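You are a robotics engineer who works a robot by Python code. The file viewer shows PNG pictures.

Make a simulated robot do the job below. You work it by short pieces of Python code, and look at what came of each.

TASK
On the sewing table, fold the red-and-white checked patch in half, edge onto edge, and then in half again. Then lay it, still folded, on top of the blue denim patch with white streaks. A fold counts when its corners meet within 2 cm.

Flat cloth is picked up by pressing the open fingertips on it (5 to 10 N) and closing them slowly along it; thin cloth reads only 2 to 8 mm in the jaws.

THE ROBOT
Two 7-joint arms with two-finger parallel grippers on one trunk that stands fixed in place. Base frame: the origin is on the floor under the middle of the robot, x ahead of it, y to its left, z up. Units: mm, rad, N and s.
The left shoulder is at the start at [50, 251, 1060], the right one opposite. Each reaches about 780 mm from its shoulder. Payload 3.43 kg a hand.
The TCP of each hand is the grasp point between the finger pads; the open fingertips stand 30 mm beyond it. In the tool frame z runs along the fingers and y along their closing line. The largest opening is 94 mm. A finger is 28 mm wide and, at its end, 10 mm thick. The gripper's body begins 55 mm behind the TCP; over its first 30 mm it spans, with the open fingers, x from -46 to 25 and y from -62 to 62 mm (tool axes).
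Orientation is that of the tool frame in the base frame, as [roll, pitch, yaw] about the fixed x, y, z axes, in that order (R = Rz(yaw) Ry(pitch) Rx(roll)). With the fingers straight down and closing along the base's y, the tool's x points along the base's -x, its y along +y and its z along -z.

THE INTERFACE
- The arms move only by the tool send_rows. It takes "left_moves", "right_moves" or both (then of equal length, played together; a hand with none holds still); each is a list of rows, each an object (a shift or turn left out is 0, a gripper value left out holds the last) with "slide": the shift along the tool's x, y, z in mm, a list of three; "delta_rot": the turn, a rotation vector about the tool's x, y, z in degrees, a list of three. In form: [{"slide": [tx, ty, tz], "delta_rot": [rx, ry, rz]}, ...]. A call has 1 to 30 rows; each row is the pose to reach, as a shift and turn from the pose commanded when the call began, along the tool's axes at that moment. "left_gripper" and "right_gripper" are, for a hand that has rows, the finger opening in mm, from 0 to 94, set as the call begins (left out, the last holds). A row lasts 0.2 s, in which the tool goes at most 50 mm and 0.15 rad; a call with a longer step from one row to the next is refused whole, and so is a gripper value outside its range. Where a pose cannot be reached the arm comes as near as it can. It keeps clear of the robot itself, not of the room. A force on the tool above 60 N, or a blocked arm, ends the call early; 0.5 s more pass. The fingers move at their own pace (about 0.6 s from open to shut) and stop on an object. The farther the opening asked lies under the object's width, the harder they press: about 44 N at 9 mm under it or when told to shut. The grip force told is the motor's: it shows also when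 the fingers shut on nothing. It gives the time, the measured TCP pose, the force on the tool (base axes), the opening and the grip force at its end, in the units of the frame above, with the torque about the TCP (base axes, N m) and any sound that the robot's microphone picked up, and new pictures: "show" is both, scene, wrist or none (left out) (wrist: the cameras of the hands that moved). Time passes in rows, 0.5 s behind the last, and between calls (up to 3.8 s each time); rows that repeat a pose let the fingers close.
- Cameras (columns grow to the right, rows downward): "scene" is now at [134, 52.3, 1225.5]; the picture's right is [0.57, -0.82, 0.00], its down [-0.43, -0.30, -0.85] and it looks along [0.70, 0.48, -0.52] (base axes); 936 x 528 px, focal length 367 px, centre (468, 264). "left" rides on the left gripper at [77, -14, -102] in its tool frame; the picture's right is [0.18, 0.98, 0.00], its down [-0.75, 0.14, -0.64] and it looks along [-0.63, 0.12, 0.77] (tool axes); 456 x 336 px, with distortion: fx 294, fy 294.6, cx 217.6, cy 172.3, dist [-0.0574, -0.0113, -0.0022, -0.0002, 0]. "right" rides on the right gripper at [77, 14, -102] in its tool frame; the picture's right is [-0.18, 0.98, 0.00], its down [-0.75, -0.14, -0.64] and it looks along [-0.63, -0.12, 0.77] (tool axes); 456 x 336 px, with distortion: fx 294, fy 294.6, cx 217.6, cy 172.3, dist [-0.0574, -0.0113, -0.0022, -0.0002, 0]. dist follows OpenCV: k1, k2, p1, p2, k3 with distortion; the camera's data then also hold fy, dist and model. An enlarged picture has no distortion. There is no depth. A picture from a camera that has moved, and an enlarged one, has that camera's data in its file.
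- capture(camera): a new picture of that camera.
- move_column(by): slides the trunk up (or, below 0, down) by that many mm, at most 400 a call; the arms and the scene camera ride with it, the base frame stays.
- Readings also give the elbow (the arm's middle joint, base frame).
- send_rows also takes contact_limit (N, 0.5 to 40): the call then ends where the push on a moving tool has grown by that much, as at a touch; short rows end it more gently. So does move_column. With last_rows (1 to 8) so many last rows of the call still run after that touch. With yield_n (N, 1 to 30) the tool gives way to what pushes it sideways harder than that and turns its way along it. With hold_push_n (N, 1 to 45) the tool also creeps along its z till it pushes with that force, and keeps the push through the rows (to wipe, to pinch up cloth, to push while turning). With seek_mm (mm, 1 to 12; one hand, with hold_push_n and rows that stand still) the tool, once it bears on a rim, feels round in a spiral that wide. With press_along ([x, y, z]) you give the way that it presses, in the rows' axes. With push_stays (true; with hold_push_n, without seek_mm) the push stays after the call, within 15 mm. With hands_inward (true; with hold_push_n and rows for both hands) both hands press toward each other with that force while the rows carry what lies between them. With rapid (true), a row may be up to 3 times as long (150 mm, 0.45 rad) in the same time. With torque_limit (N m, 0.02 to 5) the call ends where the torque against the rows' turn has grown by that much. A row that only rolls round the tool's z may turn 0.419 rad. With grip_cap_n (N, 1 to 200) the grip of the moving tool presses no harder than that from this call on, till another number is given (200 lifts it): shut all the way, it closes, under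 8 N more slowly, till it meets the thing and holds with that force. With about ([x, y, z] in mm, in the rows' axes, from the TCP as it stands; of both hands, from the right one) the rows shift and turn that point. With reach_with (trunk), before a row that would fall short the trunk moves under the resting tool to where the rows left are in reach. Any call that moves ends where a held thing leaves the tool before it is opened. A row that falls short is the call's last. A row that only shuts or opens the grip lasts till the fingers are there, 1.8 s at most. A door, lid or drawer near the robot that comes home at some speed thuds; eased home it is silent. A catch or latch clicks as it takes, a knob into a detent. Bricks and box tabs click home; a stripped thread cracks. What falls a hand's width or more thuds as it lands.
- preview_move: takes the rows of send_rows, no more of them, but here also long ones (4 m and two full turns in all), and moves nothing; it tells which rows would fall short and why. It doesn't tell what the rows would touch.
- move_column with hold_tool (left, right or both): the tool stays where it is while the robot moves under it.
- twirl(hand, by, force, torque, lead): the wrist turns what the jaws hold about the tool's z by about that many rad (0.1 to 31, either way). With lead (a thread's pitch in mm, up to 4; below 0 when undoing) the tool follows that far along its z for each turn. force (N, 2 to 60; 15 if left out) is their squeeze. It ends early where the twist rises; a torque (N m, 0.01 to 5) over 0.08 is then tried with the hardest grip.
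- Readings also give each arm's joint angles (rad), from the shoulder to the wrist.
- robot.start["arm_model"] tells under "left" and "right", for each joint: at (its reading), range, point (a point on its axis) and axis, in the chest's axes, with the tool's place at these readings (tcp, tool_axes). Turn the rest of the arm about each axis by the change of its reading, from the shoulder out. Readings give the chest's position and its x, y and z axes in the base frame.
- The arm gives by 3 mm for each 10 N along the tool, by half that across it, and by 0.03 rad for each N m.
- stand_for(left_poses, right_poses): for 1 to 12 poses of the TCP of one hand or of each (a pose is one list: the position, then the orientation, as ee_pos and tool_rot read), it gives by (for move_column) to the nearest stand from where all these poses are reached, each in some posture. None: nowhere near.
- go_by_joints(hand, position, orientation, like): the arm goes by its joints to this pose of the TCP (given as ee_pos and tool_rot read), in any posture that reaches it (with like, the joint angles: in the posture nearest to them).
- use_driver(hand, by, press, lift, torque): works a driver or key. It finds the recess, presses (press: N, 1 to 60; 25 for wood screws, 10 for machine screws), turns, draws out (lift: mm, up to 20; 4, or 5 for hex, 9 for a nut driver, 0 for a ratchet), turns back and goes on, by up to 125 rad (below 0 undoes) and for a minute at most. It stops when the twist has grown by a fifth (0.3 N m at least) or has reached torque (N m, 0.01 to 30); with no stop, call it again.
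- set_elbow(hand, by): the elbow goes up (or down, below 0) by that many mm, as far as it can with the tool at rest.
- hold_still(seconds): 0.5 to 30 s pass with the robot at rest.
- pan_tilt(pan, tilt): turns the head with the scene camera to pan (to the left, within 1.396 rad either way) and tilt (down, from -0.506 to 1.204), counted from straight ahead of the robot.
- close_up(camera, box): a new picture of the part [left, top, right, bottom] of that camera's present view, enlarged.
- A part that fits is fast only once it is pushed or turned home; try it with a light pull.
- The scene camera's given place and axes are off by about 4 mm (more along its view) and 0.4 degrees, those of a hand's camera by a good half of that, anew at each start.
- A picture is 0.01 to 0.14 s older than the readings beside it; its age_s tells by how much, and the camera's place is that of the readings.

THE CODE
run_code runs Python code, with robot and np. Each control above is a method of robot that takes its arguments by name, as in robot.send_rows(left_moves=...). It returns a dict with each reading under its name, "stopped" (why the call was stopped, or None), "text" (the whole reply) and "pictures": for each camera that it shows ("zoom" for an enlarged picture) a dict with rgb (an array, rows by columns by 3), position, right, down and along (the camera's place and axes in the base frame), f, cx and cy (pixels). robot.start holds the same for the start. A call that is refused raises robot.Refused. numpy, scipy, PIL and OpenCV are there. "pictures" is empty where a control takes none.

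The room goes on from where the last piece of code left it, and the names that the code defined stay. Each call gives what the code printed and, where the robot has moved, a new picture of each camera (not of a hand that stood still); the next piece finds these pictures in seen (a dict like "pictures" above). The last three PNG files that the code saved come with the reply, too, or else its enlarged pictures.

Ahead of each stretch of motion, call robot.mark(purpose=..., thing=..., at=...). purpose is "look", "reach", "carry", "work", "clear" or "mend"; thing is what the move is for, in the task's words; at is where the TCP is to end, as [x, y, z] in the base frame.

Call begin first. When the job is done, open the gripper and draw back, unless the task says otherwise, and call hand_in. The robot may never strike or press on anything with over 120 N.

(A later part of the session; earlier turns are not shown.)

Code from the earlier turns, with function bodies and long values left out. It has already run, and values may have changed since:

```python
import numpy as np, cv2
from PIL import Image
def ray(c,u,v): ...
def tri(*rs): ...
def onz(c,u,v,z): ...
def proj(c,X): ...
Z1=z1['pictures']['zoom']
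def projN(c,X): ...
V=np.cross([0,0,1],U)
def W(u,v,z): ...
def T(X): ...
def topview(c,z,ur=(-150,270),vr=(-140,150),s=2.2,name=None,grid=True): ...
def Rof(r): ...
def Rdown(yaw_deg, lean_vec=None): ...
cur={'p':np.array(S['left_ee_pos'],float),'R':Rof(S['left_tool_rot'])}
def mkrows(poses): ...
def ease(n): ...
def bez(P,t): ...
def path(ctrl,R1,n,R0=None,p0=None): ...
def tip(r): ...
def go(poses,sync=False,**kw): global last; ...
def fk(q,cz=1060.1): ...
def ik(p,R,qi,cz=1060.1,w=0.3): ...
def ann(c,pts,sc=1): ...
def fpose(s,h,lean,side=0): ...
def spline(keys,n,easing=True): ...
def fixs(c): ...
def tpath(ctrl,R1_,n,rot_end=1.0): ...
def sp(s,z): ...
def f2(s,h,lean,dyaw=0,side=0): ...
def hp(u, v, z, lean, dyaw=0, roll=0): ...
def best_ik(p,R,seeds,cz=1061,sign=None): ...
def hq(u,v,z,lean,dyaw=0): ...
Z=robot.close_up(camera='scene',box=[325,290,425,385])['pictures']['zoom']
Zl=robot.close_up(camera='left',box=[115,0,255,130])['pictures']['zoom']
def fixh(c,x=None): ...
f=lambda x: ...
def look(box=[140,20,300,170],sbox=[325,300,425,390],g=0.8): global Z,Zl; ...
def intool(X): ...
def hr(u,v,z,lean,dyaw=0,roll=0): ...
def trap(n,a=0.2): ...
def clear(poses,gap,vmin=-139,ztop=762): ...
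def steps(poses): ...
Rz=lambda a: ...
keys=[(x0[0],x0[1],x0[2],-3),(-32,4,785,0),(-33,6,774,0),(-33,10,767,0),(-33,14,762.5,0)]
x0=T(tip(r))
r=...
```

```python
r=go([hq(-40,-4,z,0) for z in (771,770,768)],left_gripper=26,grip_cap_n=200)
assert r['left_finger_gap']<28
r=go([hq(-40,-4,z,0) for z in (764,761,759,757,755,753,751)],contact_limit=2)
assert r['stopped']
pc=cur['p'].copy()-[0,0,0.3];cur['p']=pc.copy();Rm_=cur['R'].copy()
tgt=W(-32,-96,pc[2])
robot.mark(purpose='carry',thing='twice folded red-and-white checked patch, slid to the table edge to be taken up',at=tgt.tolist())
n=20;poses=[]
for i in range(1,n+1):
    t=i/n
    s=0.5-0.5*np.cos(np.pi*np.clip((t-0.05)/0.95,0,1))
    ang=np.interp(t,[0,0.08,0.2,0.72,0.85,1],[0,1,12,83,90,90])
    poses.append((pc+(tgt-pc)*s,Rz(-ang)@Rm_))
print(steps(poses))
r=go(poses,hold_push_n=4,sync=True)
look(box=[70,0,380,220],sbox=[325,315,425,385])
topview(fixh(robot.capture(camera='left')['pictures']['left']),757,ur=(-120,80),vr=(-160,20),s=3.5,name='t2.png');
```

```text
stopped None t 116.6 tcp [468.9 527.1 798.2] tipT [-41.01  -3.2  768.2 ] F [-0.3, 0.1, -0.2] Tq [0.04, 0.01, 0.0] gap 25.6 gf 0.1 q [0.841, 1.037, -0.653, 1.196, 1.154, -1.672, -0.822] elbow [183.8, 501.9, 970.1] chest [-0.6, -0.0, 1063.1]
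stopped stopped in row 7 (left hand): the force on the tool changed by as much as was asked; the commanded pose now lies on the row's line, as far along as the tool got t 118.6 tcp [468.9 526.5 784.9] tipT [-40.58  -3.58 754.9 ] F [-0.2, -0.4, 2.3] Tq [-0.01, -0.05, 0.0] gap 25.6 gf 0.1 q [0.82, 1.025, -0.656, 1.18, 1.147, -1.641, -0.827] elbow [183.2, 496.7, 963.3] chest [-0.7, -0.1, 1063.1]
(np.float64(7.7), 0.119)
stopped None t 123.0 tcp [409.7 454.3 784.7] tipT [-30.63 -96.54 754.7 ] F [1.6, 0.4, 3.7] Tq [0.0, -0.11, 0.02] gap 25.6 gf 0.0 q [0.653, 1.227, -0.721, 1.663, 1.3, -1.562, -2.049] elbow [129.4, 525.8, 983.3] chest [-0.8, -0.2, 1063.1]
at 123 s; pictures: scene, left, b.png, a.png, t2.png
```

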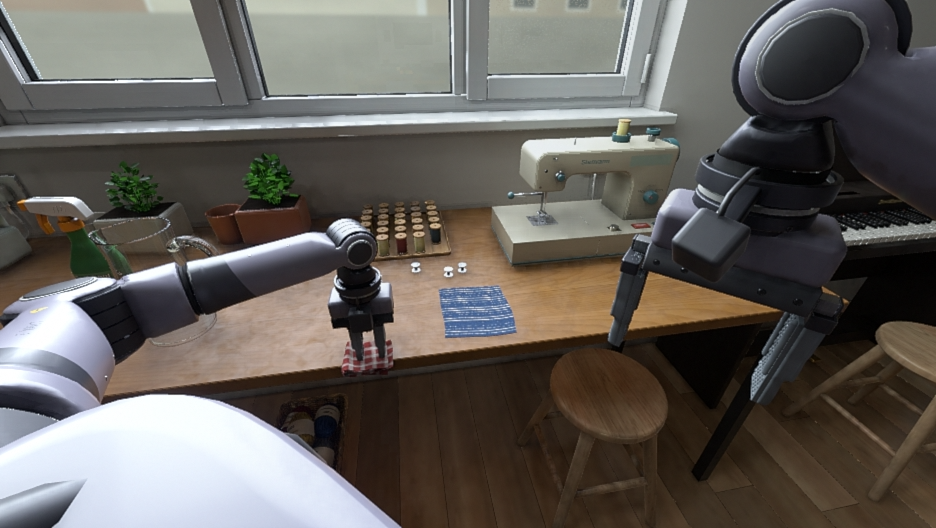

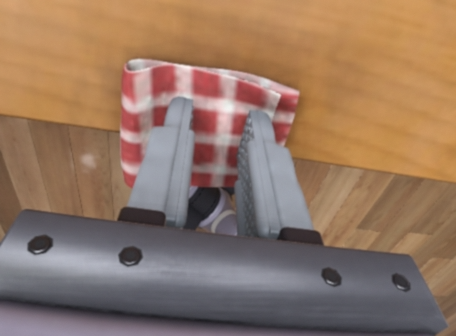

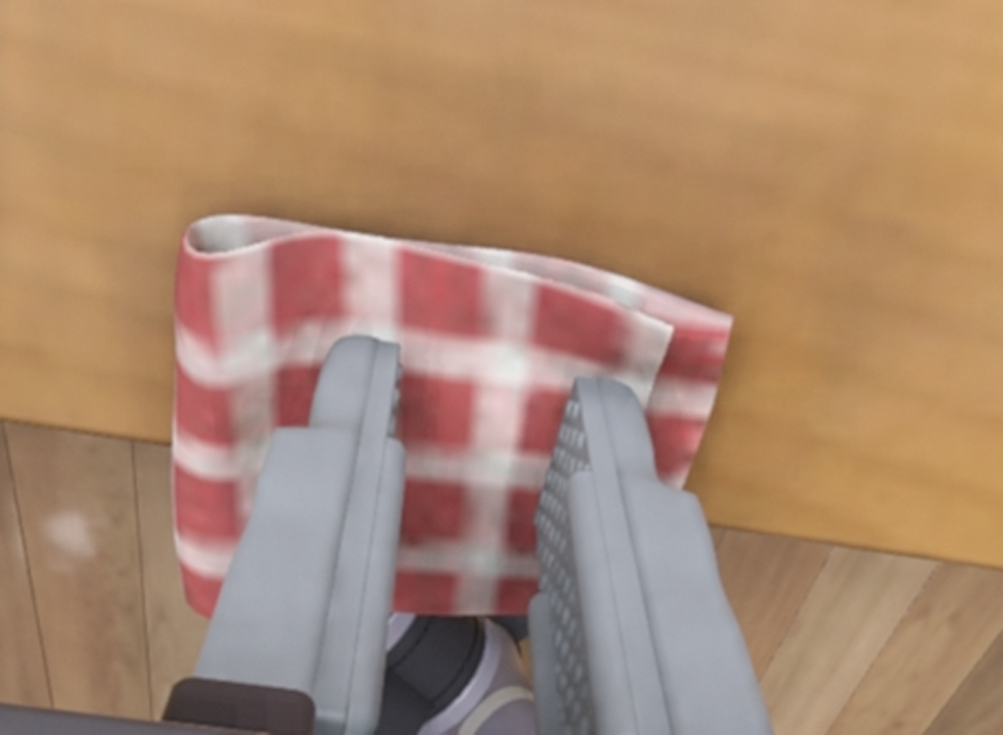

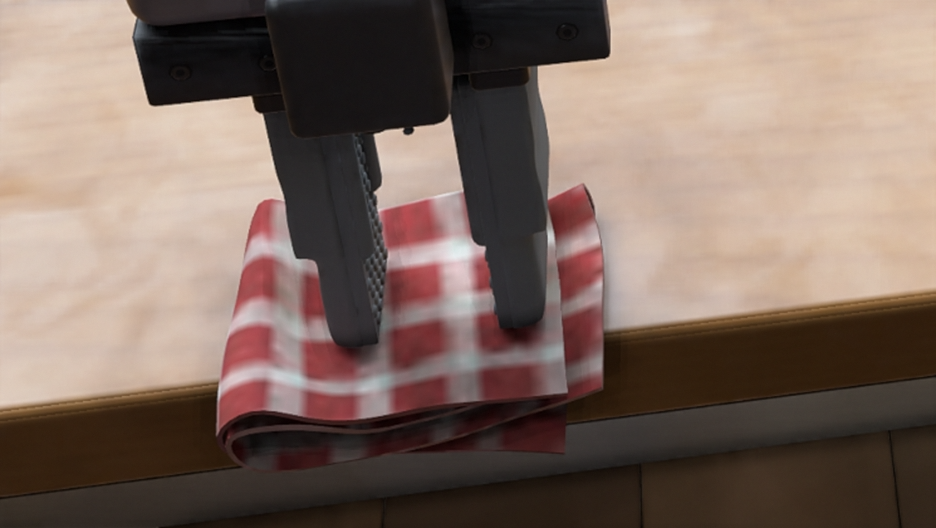

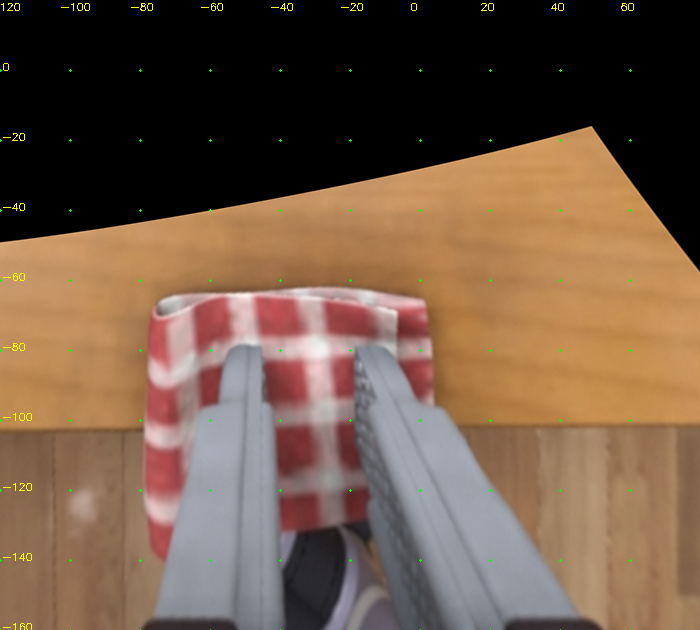

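```python
Zs=robot.close_up(camera='scene',box=[352,352,402,380])['pictures']['zoom'];Zs_press=Zs
Image.fromarray((255*(cv2.resize(Zs['rgb'],None,fx=1.4,fy=1.4,interpolation=cv2.INTER_CUBIC)/255.)**0.55).astype('u1')).save('c.png')
robot.mark(purpose='reach',thing='open side of the twice folded red-and-white checked patch',at=hq(-24,-113,755,88,0)[0].tolist())
cur['p']=np.array(r['left_ee_pos'],float)-[0,0,1.2]
x0=T(cur['p'])-[0,0,30]
poses=[]
for t in trap(22,0.2):
    x=bez([x0,(x0[0],x0[1],815),(-28,-130,830),(-25,-185,790),(-24,-158,757)],t)
    s=np.clip((t-0.08)/0.92,0,1)
    poses.append(hp(*x,88*s,0,270-90*s))
print(steps(poses),clear(poses[3:],26,vmin=-140,ztop=772))
pv=robot.preview_move(left_moves=mkrows(poses))['text'];print(pv)
if 'every row' in pv and clear(poses[3:],26,vmin=-140,ztop=772)[0]>3:
    r=go(poses)
    look(box=[150,0,310,170],sbox=[335,330,410,385],g=0.65)
```

```text
(np.float64(10.9), 0.136) (np.float64(3.4), (0, (-14, -23.0, 30), array([ -52.9 , -113.45,  775.37])))
every row is in reach
stopped None t 127.8 tcp [348.6 385.1 757.3] tipT [ -24.01 -158.56  756.03] F [-0.4, 0.3, -0.2] Tq [-0.01, -0.01, 0.0] gap 25.6 gf 0.0 q [0.122, 0.956, -1.121, 2.046, -0.911, -1.833, 0.372] elbow [82.5, 483.1, 877.8] chest [-0.6, -0.0, 1063.2]
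at 128 s; pictures: scene, left, c.png, b.png, a.png
```

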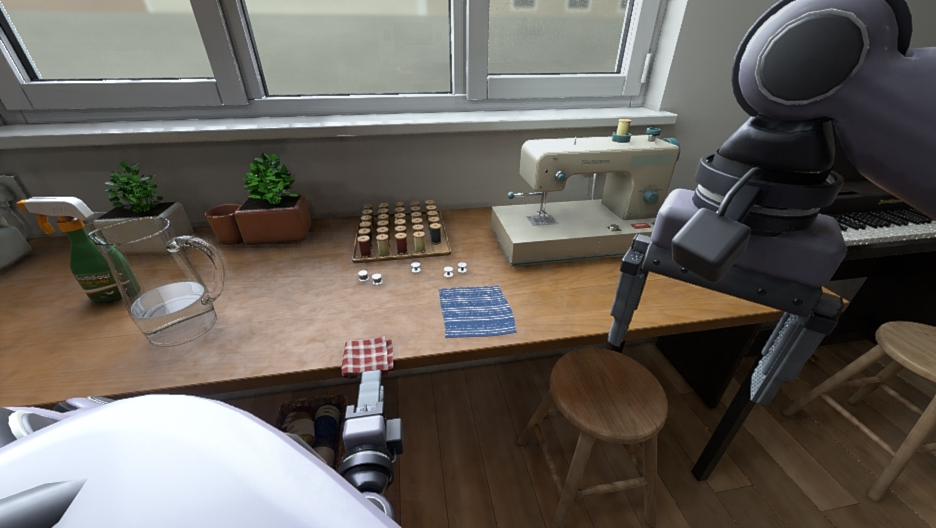

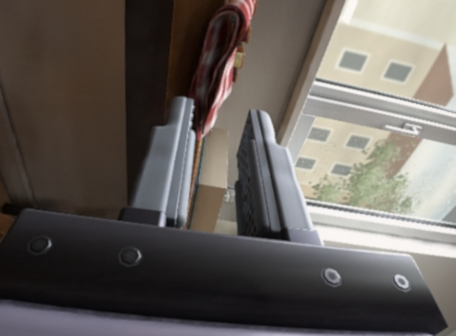

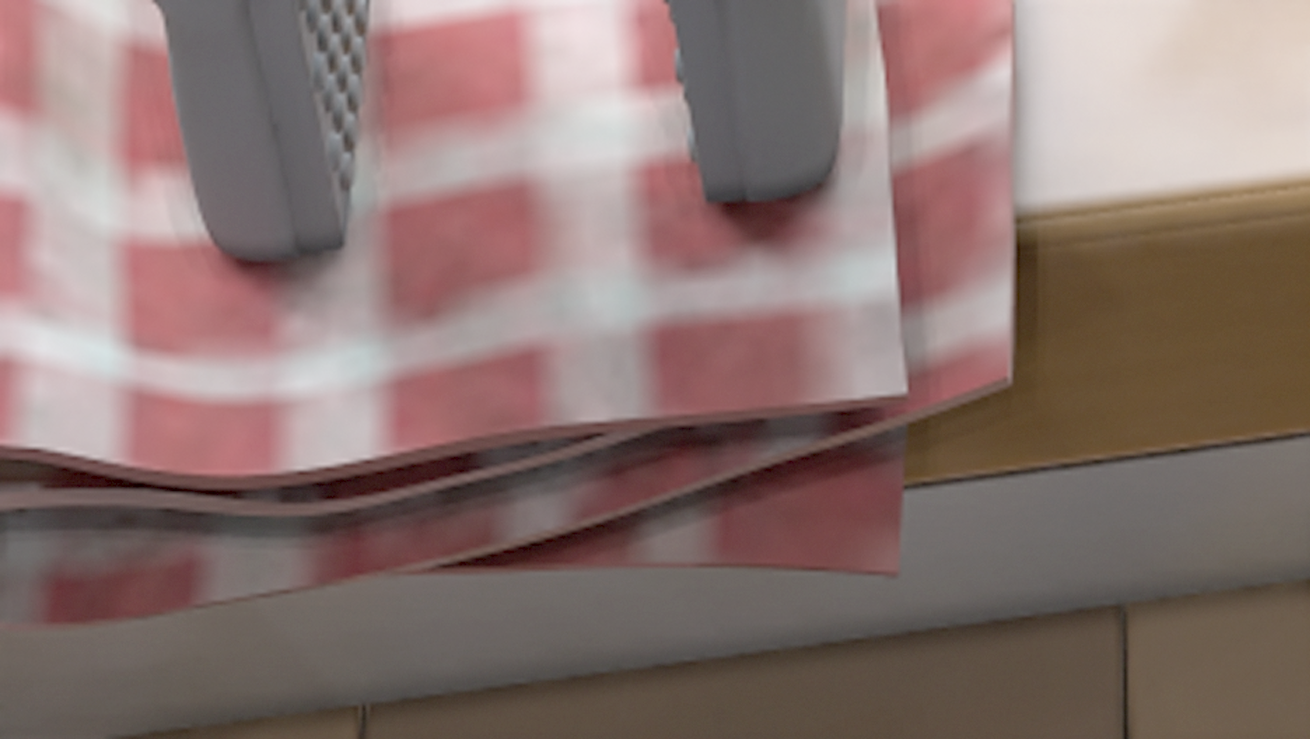

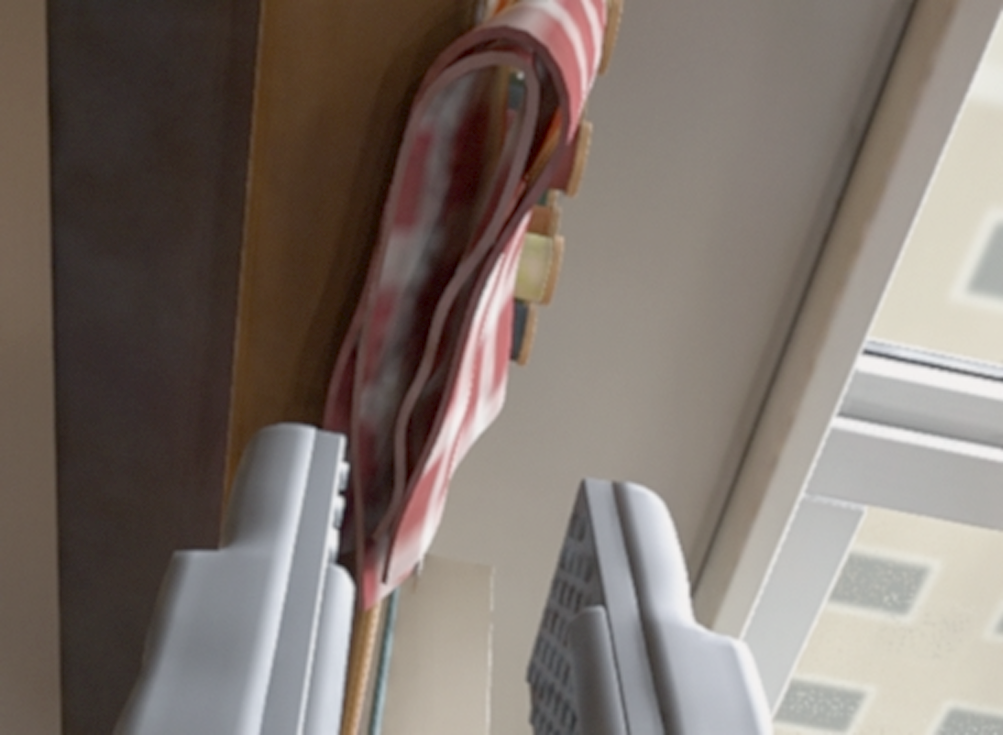

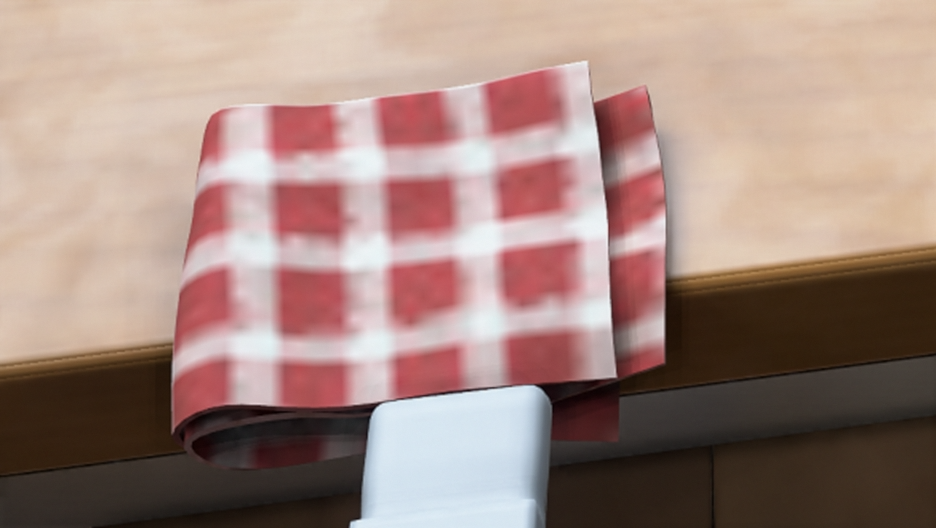

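```python
Zh=robot.close_up(camera='left',box=[178,85,238,145])['pictures']['zoom']
im=cv2.resize(Zh['rgb'],None,fx=2.6,fy=2.6,interpolation=cv2.INTER_CUBIC)
Image.fromarray((255*(im/255.)**0.55).astype('u1')).save('b.png')
print("B'",T(tri(ray(fixh(Zl),386/2.2,582/2.2),ray(fixs(Z),617,378))[0]),'Tfar',T(tri(ray(fixh(Zl),363/2.2,609/2.2),ray(fixs(Z),665,363))[0]))
print(T(fixh(Zh)['position']))
```

```text
B' [  -3.42 -128.98  751.44] Tfar [   4.69 -124.71  748.88]
[-102.84 -284.87  748.41]
at 128 s; pictures: b.png
```

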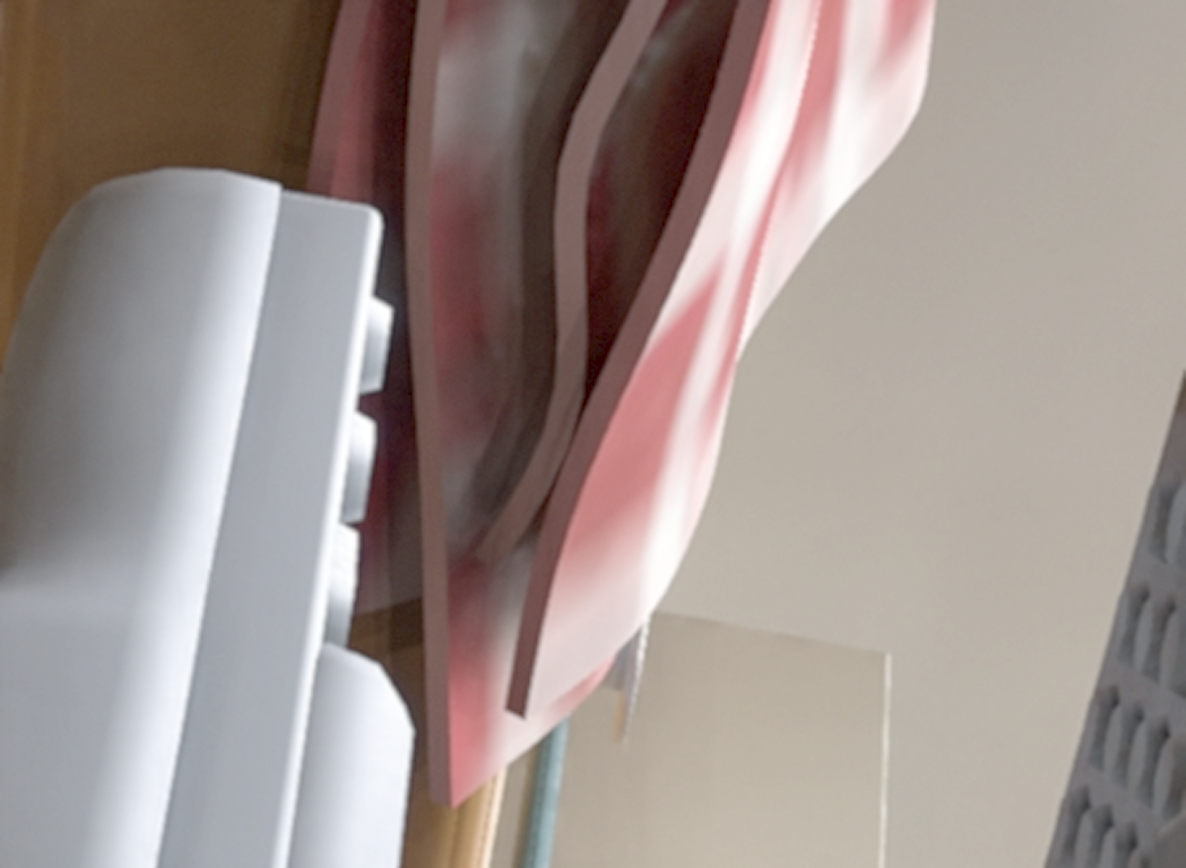

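```python
def onv(c,a,b,v):
    p,d=ray(c,a,b);return p+d*(v-T(p)[1])/(d@V)
Bp=T(onv(fixh(Zh),515/2.6,713/2.6,-129));Tf=T(onv(fixh(Zh),442/2.6,805/2.6,-124.7));print(Bp,Tf)
Bf=T(onv(fixs(Z),618,441,-131));print('Bfar',Bf)
for v in (-130,-127,-124,-121):
    Tp=T(onv(fixh(Zh),482/2.6,558/2.6,v));print(v,Tp,[round(np.linalg.norm(Tp-x),1) for x in (Bp,Tf,Bf)])
# inner edge as seen from the scene while pressed, and now
hd=np.array([(500,215),(470,262),(440,310),(425,370),(403,420),(398,480),(385,525),(372,540)])/2.2
print([T(onv(fixh(Zl),*b,-130)) for b in hd])
```

```text
[  -2.96 -129.    751.04] [   5.32 -124.7   748.61]
Bfar [  -4.93 -131.    738.07]
-130 [ -10.84 -130.    748.51] [np.float64(8.3), np.float64(17.0), np.float64(12.0)]
-127 [  -9.06 -127.    748.51] [np.float64(6.9), np.float64(14.6), np.float64(11.9)]
-124 [  -7.28 -124.    748.52] [np.float64(7.1), np.float64(12.6), np.float64(12.8)]
-121 [  -5.49 -121.    748.52] [np.float64(8.8), np.float64(11.4), np.float64(14.5)]
[array([ -57.68, -130.  ,  756.87]), array([ -51.56, -130.  ,  754.42]), array([ -45.  , -130.  ,  751.88]), array([ -36.89, -130.  ,  751.38]), array([ -29.46, -130.  ,  749.69]), array([ -20.58, -130.  ,  750.44]), array([ -13.24, -130.  ,  749.75]), array([ -10.45, -130.  ,  748.29])]
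at 128 s; pictures: none, as the robot has not moved
```

```python
cur['p']=np.array(r['left_ee_pos'],float)
x0=T(tip(r))
keys=[tuple(x0),(-21,-142,750),(-20,-125,749.5),(-20,-113.2,750)]
r=go([hq(*k,88,0) for k in spline(keys,10)],left_gripper=42,contact_limit=3)
look(box=[130,0,330,200],sbox=[335,330,410,385],g=0.65)
```

```text
stopped None t 130.4 tcp [383.9 414.7 750.3] tipT [ -20.43 -112.64  749.  ] F [-0.5, -0.5, -0.7] Tq [0.0, 0.01, 0.0] gap 41.8 gf 0.1 q [0.173, 0.976, -1.066, 1.937, -0.833, -1.707, 0.412] elbow [92.9, 488.0, 884.3] chest [-0.6, -0.0, 1063.2]
at 130 s; pictures: scene, left, b.png, a.png
```

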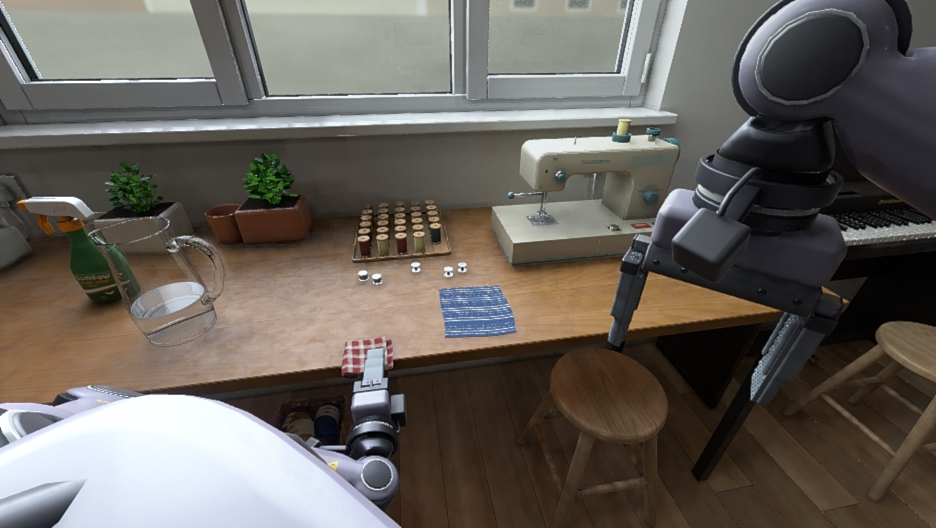

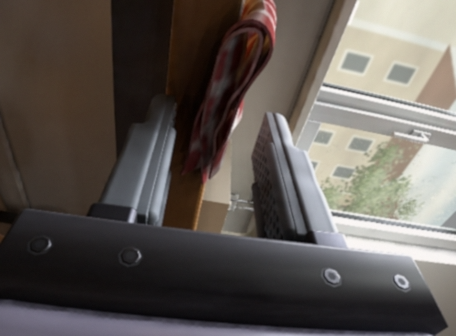

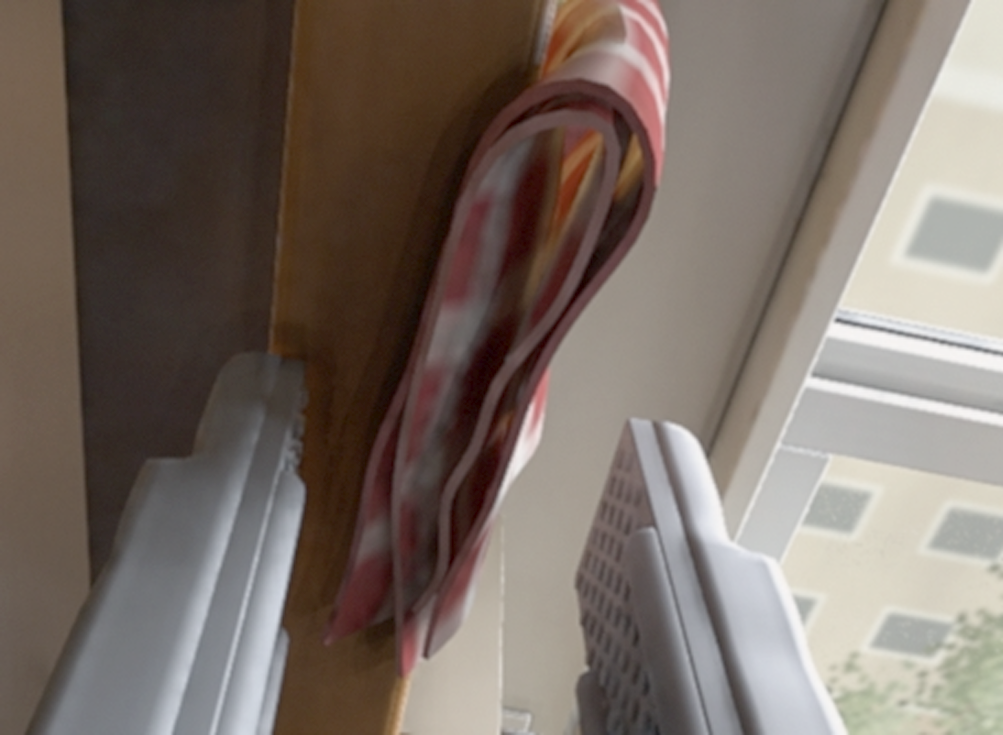

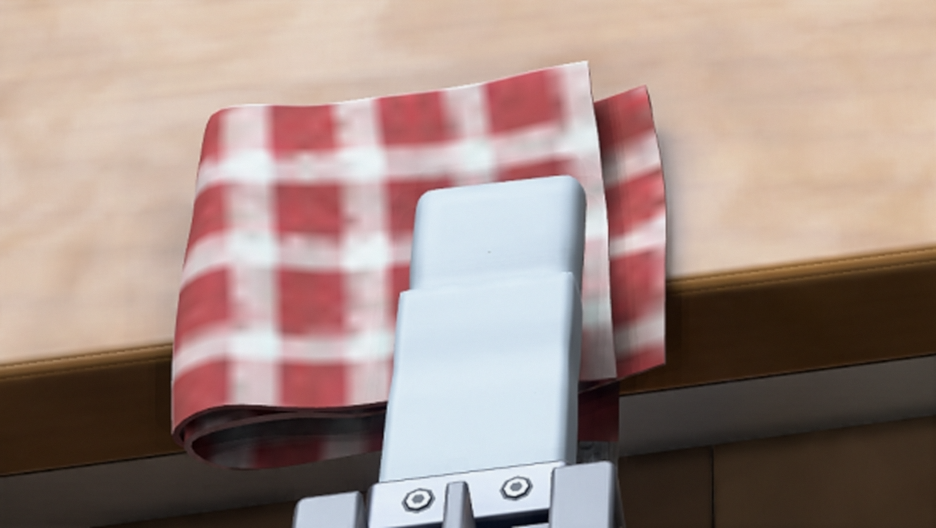

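```python
cur['p']=np.array(r['left_ee_pos'],float)
r=go([hq(-20.4,-112.7,z,88,0) for z in (750,751.5,752.5)],left_gripper=16)
r=go([hq(-20.4,-112.7,752.5,88,0)]*6,left_gripper=0,grip_cap_n=14)
assert 1.5<r['left_finger_gap']<10 and r['left_gripper_force']>6
robot.mark(purpose='carry',thing='twice folded red-and-white checked patch, onto the blue denim patch',at=hq(189,-12,762,58,-3)[0].tolist())
poses=[]
for t in trap(18,0.3):
    x=bez([(-20.4,-112.7,752.5),(-20.4,-112.7,825),(100,-50,820),(189,-2,803)],t)
    s=np.clip((t-0.1)/0.9,0,1)
    poses.append(hq(*x,88-26*s,-3*s))
print(steps(poses));pv=robot.preview_move(left_moves=mkrows(poses+[hq(189,-12,762,58,-3)]))['text'];print(pv)
if 'every row' in pv: r=go(poses)
look(box=[60,0,380,220],sbox=[410,260,550,360])
```

```text
stopped None t 131.7 tcp [382.7 415.6 754.3] tipT [ -21.92 -112.86  752.97] F [-0.3, 0.9, 0.7] Tq [-0.01, -0.02, -0.02] gap 15.8 gf 0.1 q [0.173, 0.981, -1.063, 1.95, -0.829, -1.709, 0.403] elbow [92.6, 487.8, 888.3] chest [-0.6, -0.0, 1063.2]
stopped None t 133.7 tcp [382.8 415.7 754.6] tipT [ -21.92 -112.72  753.27] F [0.6, 0.0, 0.2] Tq [0.01, -0.03, 0.0] gap 4.5 gf 15.0 q [0.173, 0.983, -1.063, 1.95, -0.829, -1.709, 0.403] elbow [92.6, 487.8, 888.3] chest [-0.6, -0.0, 1063.2]
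(np.float64(25.5), 0.04)
every row is in reach
stopped None t 137.9 tcp [612.1 346.7 817.8] tipT [189.13  -1.02 803.54] F [0.9, 0.7, 0.1] Tq [0.0, 0.02, 0.0] gap 4.5 gf 14.9 q [0.785, 0.541, -0.857, 1.456, -0.161, -1.442, -0.211] elbow [242.9, 389.9, 885.8] chest [0.2, -0.6, 1062.5]
at 138 s; pictures: scene, left, b.png, a.png
```

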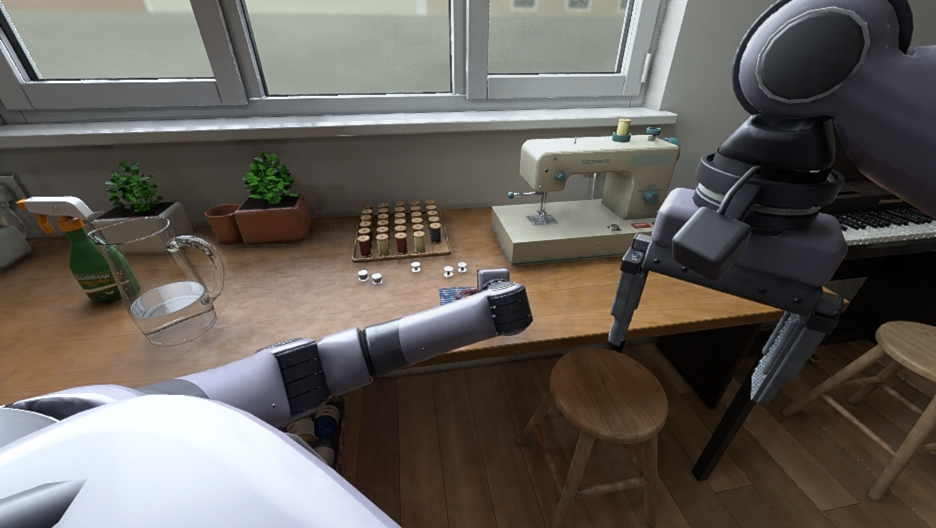

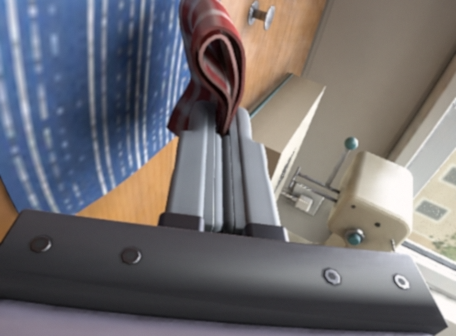

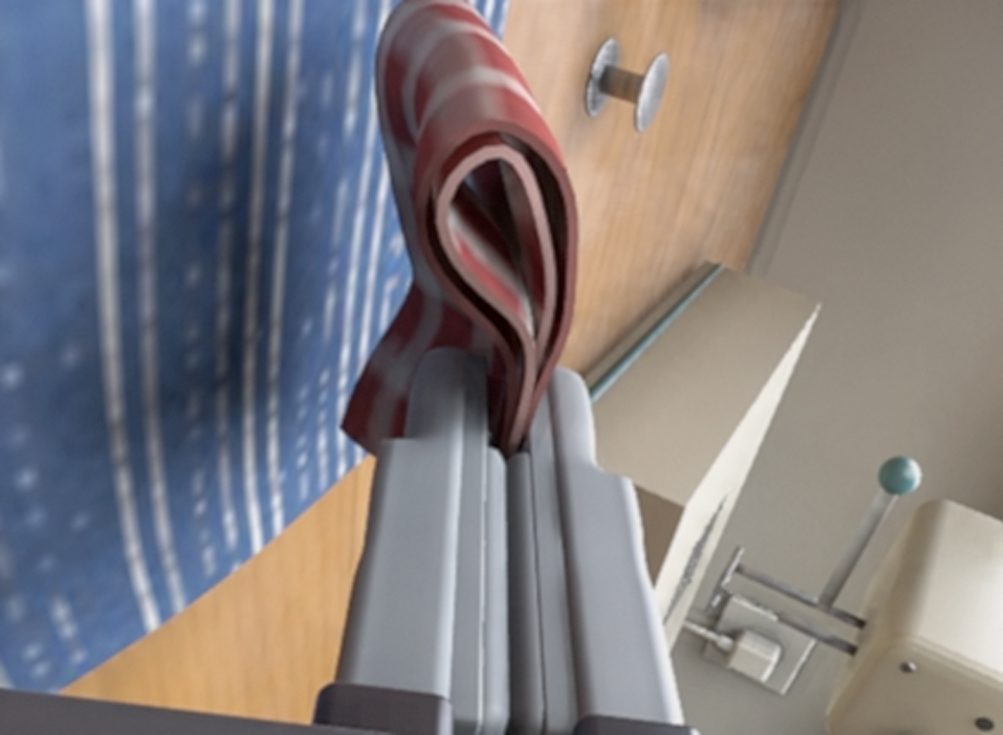

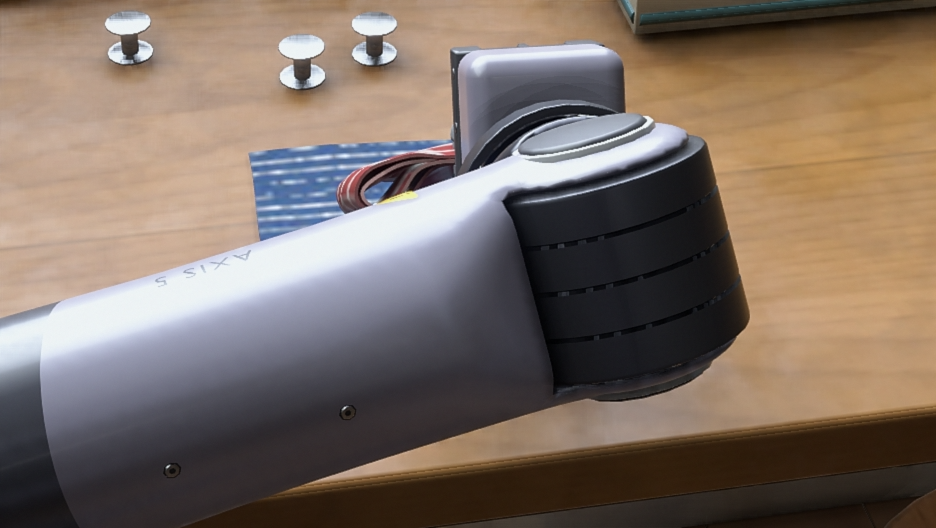

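```python
p_,d_=ray(fixh(Zl),343/2.2,428/2.2)
for s in (165,175,185,195,205):
    X=p_+d_*s;print(s,T(X),intool(X))
p_,d_=ray(fixh(Zl),400/2.2,5/2.2)
for s in (140,150,160,170,180):
    X=p_+d_*s;print('loop',s,T(X),intool(X))
```

```text
165 [198.84  -1.3  774.64] [ -9.88 -25.28  43.88]
175 [204.48   5.53 770.01] [-15.21 -25.96  52.31]
185 [210.13  12.35 765.37] [-20.55 -26.64  60.74]
195 [215.78  19.18 760.73] [-25.88 -27.33  69.17]
205 [221.43  26.01 756.09] [-31.22 -28.01  77.6 ]
loop 140 [131.44   2.34 777.58] [ 57.63 -22.9   42.98]
loop 150 [133.28  10.65 772.32] [ 56.17 -23.53  52.85]
loop 160 [135.12  18.95 767.06] [ 54.7  -24.16  62.72]
loop 170 [136.97  27.26 761.81] [ 53.24 -24.79  72.59]
loop 180 [138.81  35.56 756.55] [ 51.77 -25.43  82.46]
at 138 s; pictures: none, as the robot has not moved
```

```python
cur['p']=np.array(r['left_ee_pos'],float)
x0=T(tip(r))
keys=[(x0[0],x0[1],x0[2],62),(189,11,801,62),(189,14,795,62),(189,9,789,62),(189,-1,782,61),(189,-10,771,60),(189,-14,764,59)]
poses=[hq(*k,-3) for k in spline(keys,14)]
print(clear(poses,5,vmin=-112,ztop=751))
r=go(poses,contact_limit=3)
look(box=[60,0,380,220],sbox=[410,260,550,360])
```

```text
(np.float64(2.3), (13, (14, -12.5, 30), array([174.68, -19.7 , 753.29])))
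stopped None t 141.3 tcp [602.7 339.1 778.4] tipT [187.96 -13.8  762.84] F [0.7, 0.6, 0.6] Tq [0.04, -0.01, -0.06] gap 4.5 gf 14.9 q [0.742, 0.525, -0.881, 1.419, -0.148, -1.412, -0.157] elbow [237.4, 386.6, 875.1] chest [0.3, 0.5, 1062.4]
at 141 s; pictures: scene, left, b.png, a.png
```

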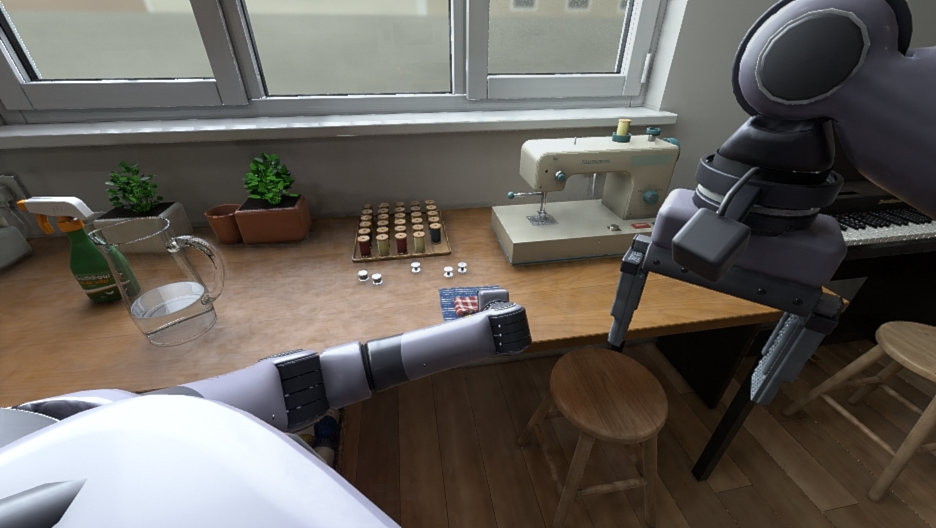

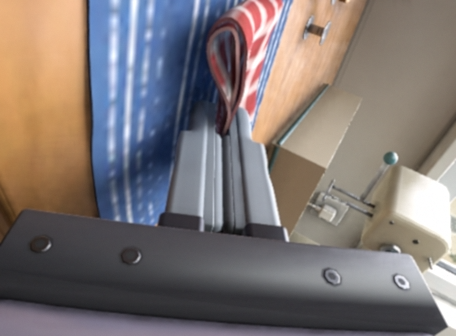

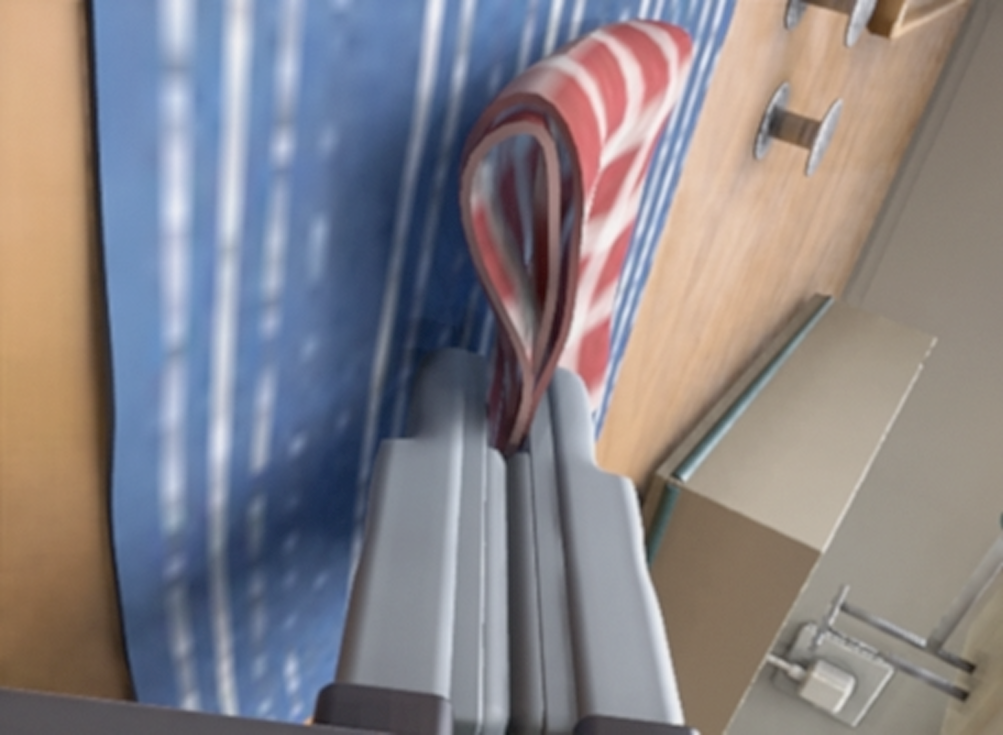

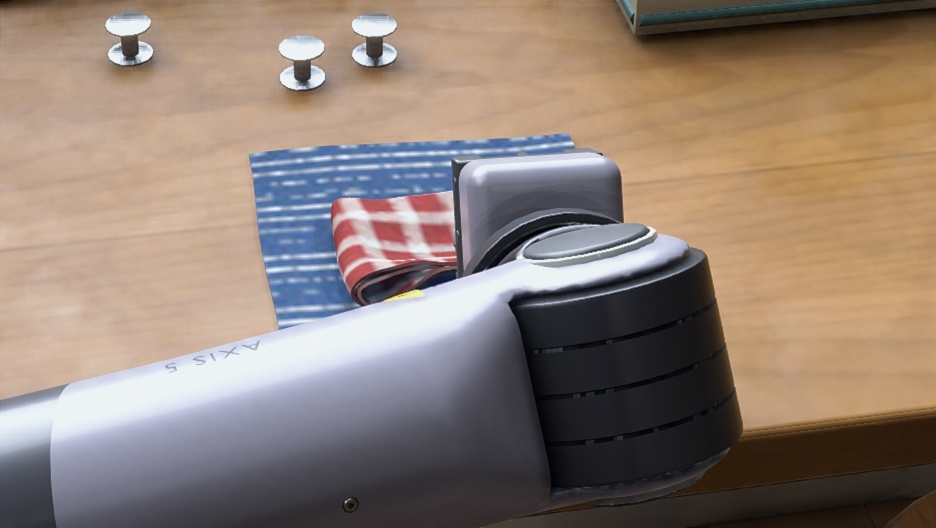

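```python
cur['p']=np.array(r['left_ee_pos'],float)
robot.mark(purpose='clear',thing='twice folded red-and-white checked patch on the blue denim patch',at=hq(120,-130,860,60,-3)[0].tolist())
r=go([hq(188,-14.3,766.5,59,-3)])
poses=[hq(188,-14.3,767.5,59,-3)]*3+[hq(188-0.05*d,-14.3-d,767.5+0.06*d,59,-3) for d in (1,4,8,13,19,25,31,36,39,40)]
r=go(poses,left_gripper=17)
look(box=[100,0,340,180],sbox=[410,260,550,360])
```

```text
stopped None t 142.0 tcp [601.5 337.5 782.7] tipT [188.27 -15.78 767.14] F [0.1, 0.5, 0.2] Tq [0.04, 0.01, 0.04] gap 4.5 gf 15.1 q [0.745, 0.527, -0.88, 1.431, -0.145, -1.421, -0.164] elbow [238.9, 384.4, 875.7] chest [0.3, 0.5, 1062.4]
stopped None t 144.9 tcp [573.3 312.  785.1] tipT [186.71 -53.77 769.54] F [-0.4, 0.1, 0.1] Tq [0.0, 0.02, 0.01] gap 17.7 gf 0.1 q [0.695, 0.525, -0.894, 1.571, -0.178, -1.541, -0.141] elbow [229.3, 387.7, 864.7] chest [0.3, 0.5, 1062.4]
at 145 s; pictures: scene, left, b.png, a.png
```

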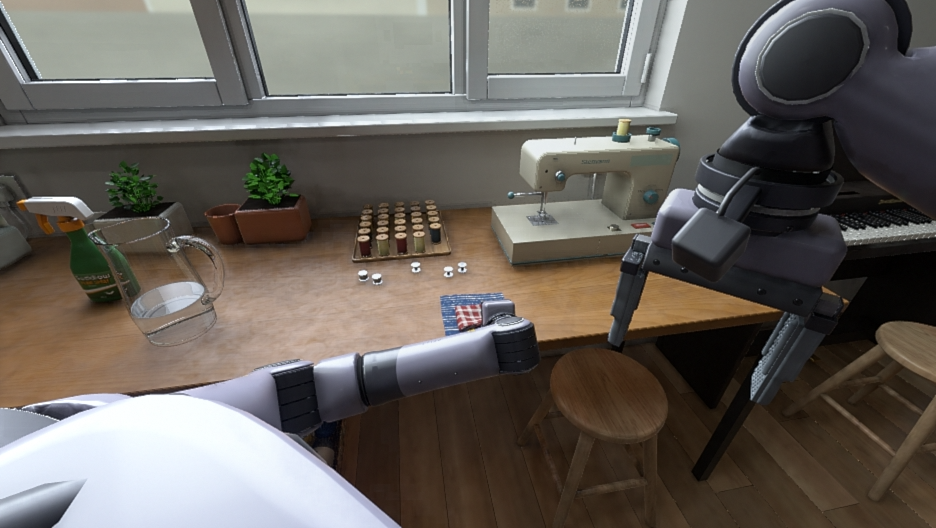

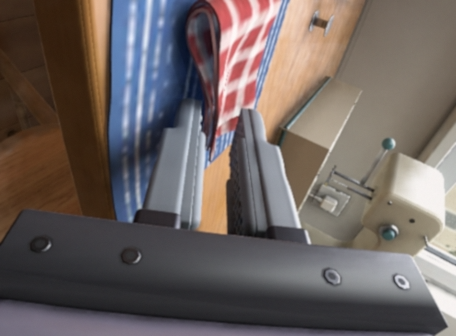

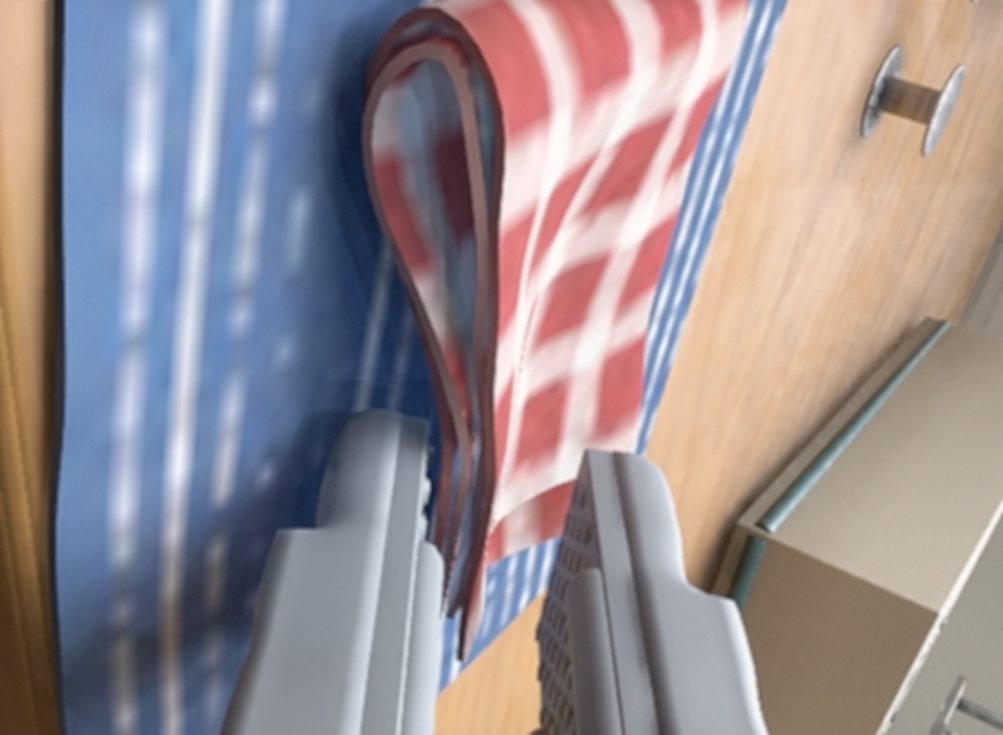

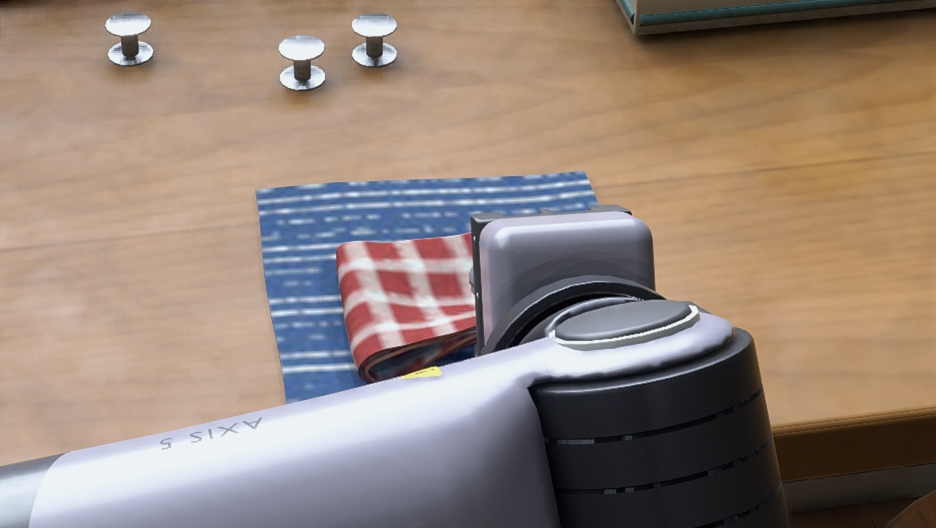

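```python
print('denim far corners now',T(onz(fixs(Z),256,189,751)),T(onz(fixs(Z),585,171,751)))
print('at start',T(onz(fixs(Z1),484,167,751)),T(onz(fixs(Z1),751,150,751)))
print('denim near edge',T(onz(fixh(Zl),62/2.2,400/2.2,751)))
for X in [(14,-8.85,30),(-14,-8.85,30),(14,-18.85,30)]: print(T(np.array(r['left_ee_pos'])+Rof(r['left_tool_rot'])@np.array(X)))
Zh=robot.close_up(camera='left',box=[175,85,265,175])['pictures']['zoom']
im=cv2.resize(Zh['rgb'],None,fx=2.4,fy=2.4,interpolation=cv2.INTER_CUBIC)
Image.fromarray((255*(im/255.)**0.65).astype('u1')).save('b.png')
```

```text
denim far corners now [102.22  61.26 751.  ] [237.37  50.65 751.  ]
at start [101.97  85.54 751.  ] [237.12  77.34 751.  ]
denim near edge [ 155.76 -104.47  751.  ]
[172.49 -57.68 762.  ]
[200.46 -59.02 761.95]
[172.22 -62.86 753.45]
at 145 s; pictures: b.png
```

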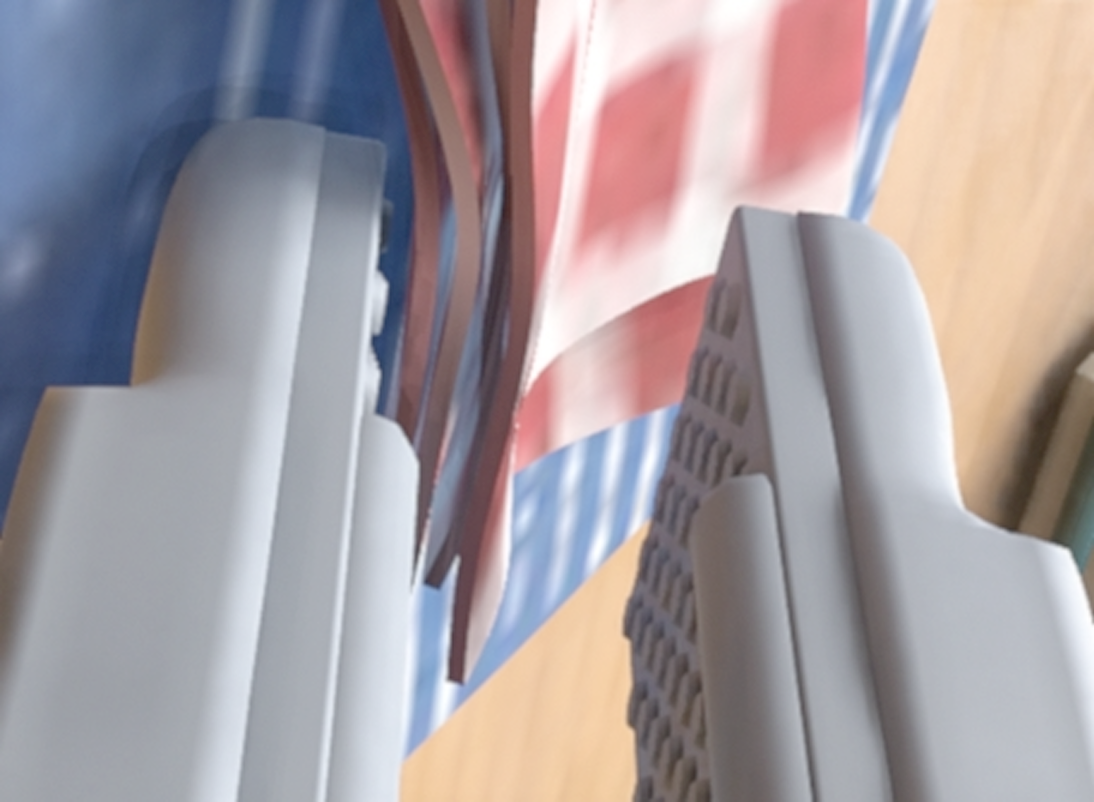

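```python
cur['p']=np.array(r['left_ee_pos'],float)
x0=T(tip(r))
r=go([hq(x0[0],x0[1]-d,x0[2]+h,59,-3) for d,h in ((1,0.7),(4,1.2),(8,1.5),(12,1.8),(15,2))])
look(box=[100,0,340,180],sbox=[410,260,550,360])
print('denim far corners',T(onz(fixs(Z),256,189,751)))
```

```text
stopped None t 146.3 tcp [559.3 301.3 787.1] tipT [184.54 -71.25 771.54] F [-0.3, -0.4, 0.8] Tq [-0.04, -0.02, 0.05] gap 17.7 gf 0.0 q [0.679, 0.524, -0.899, 1.625, -0.19, -1.59, -0.136] elbow [227.7, 387.1, 863.5] chest [0.3, 0.5, 1062.4]
denim far corners [102.16  61.33 751.  ]
at 146 s; pictures: scene, left, b.png, a.png
```

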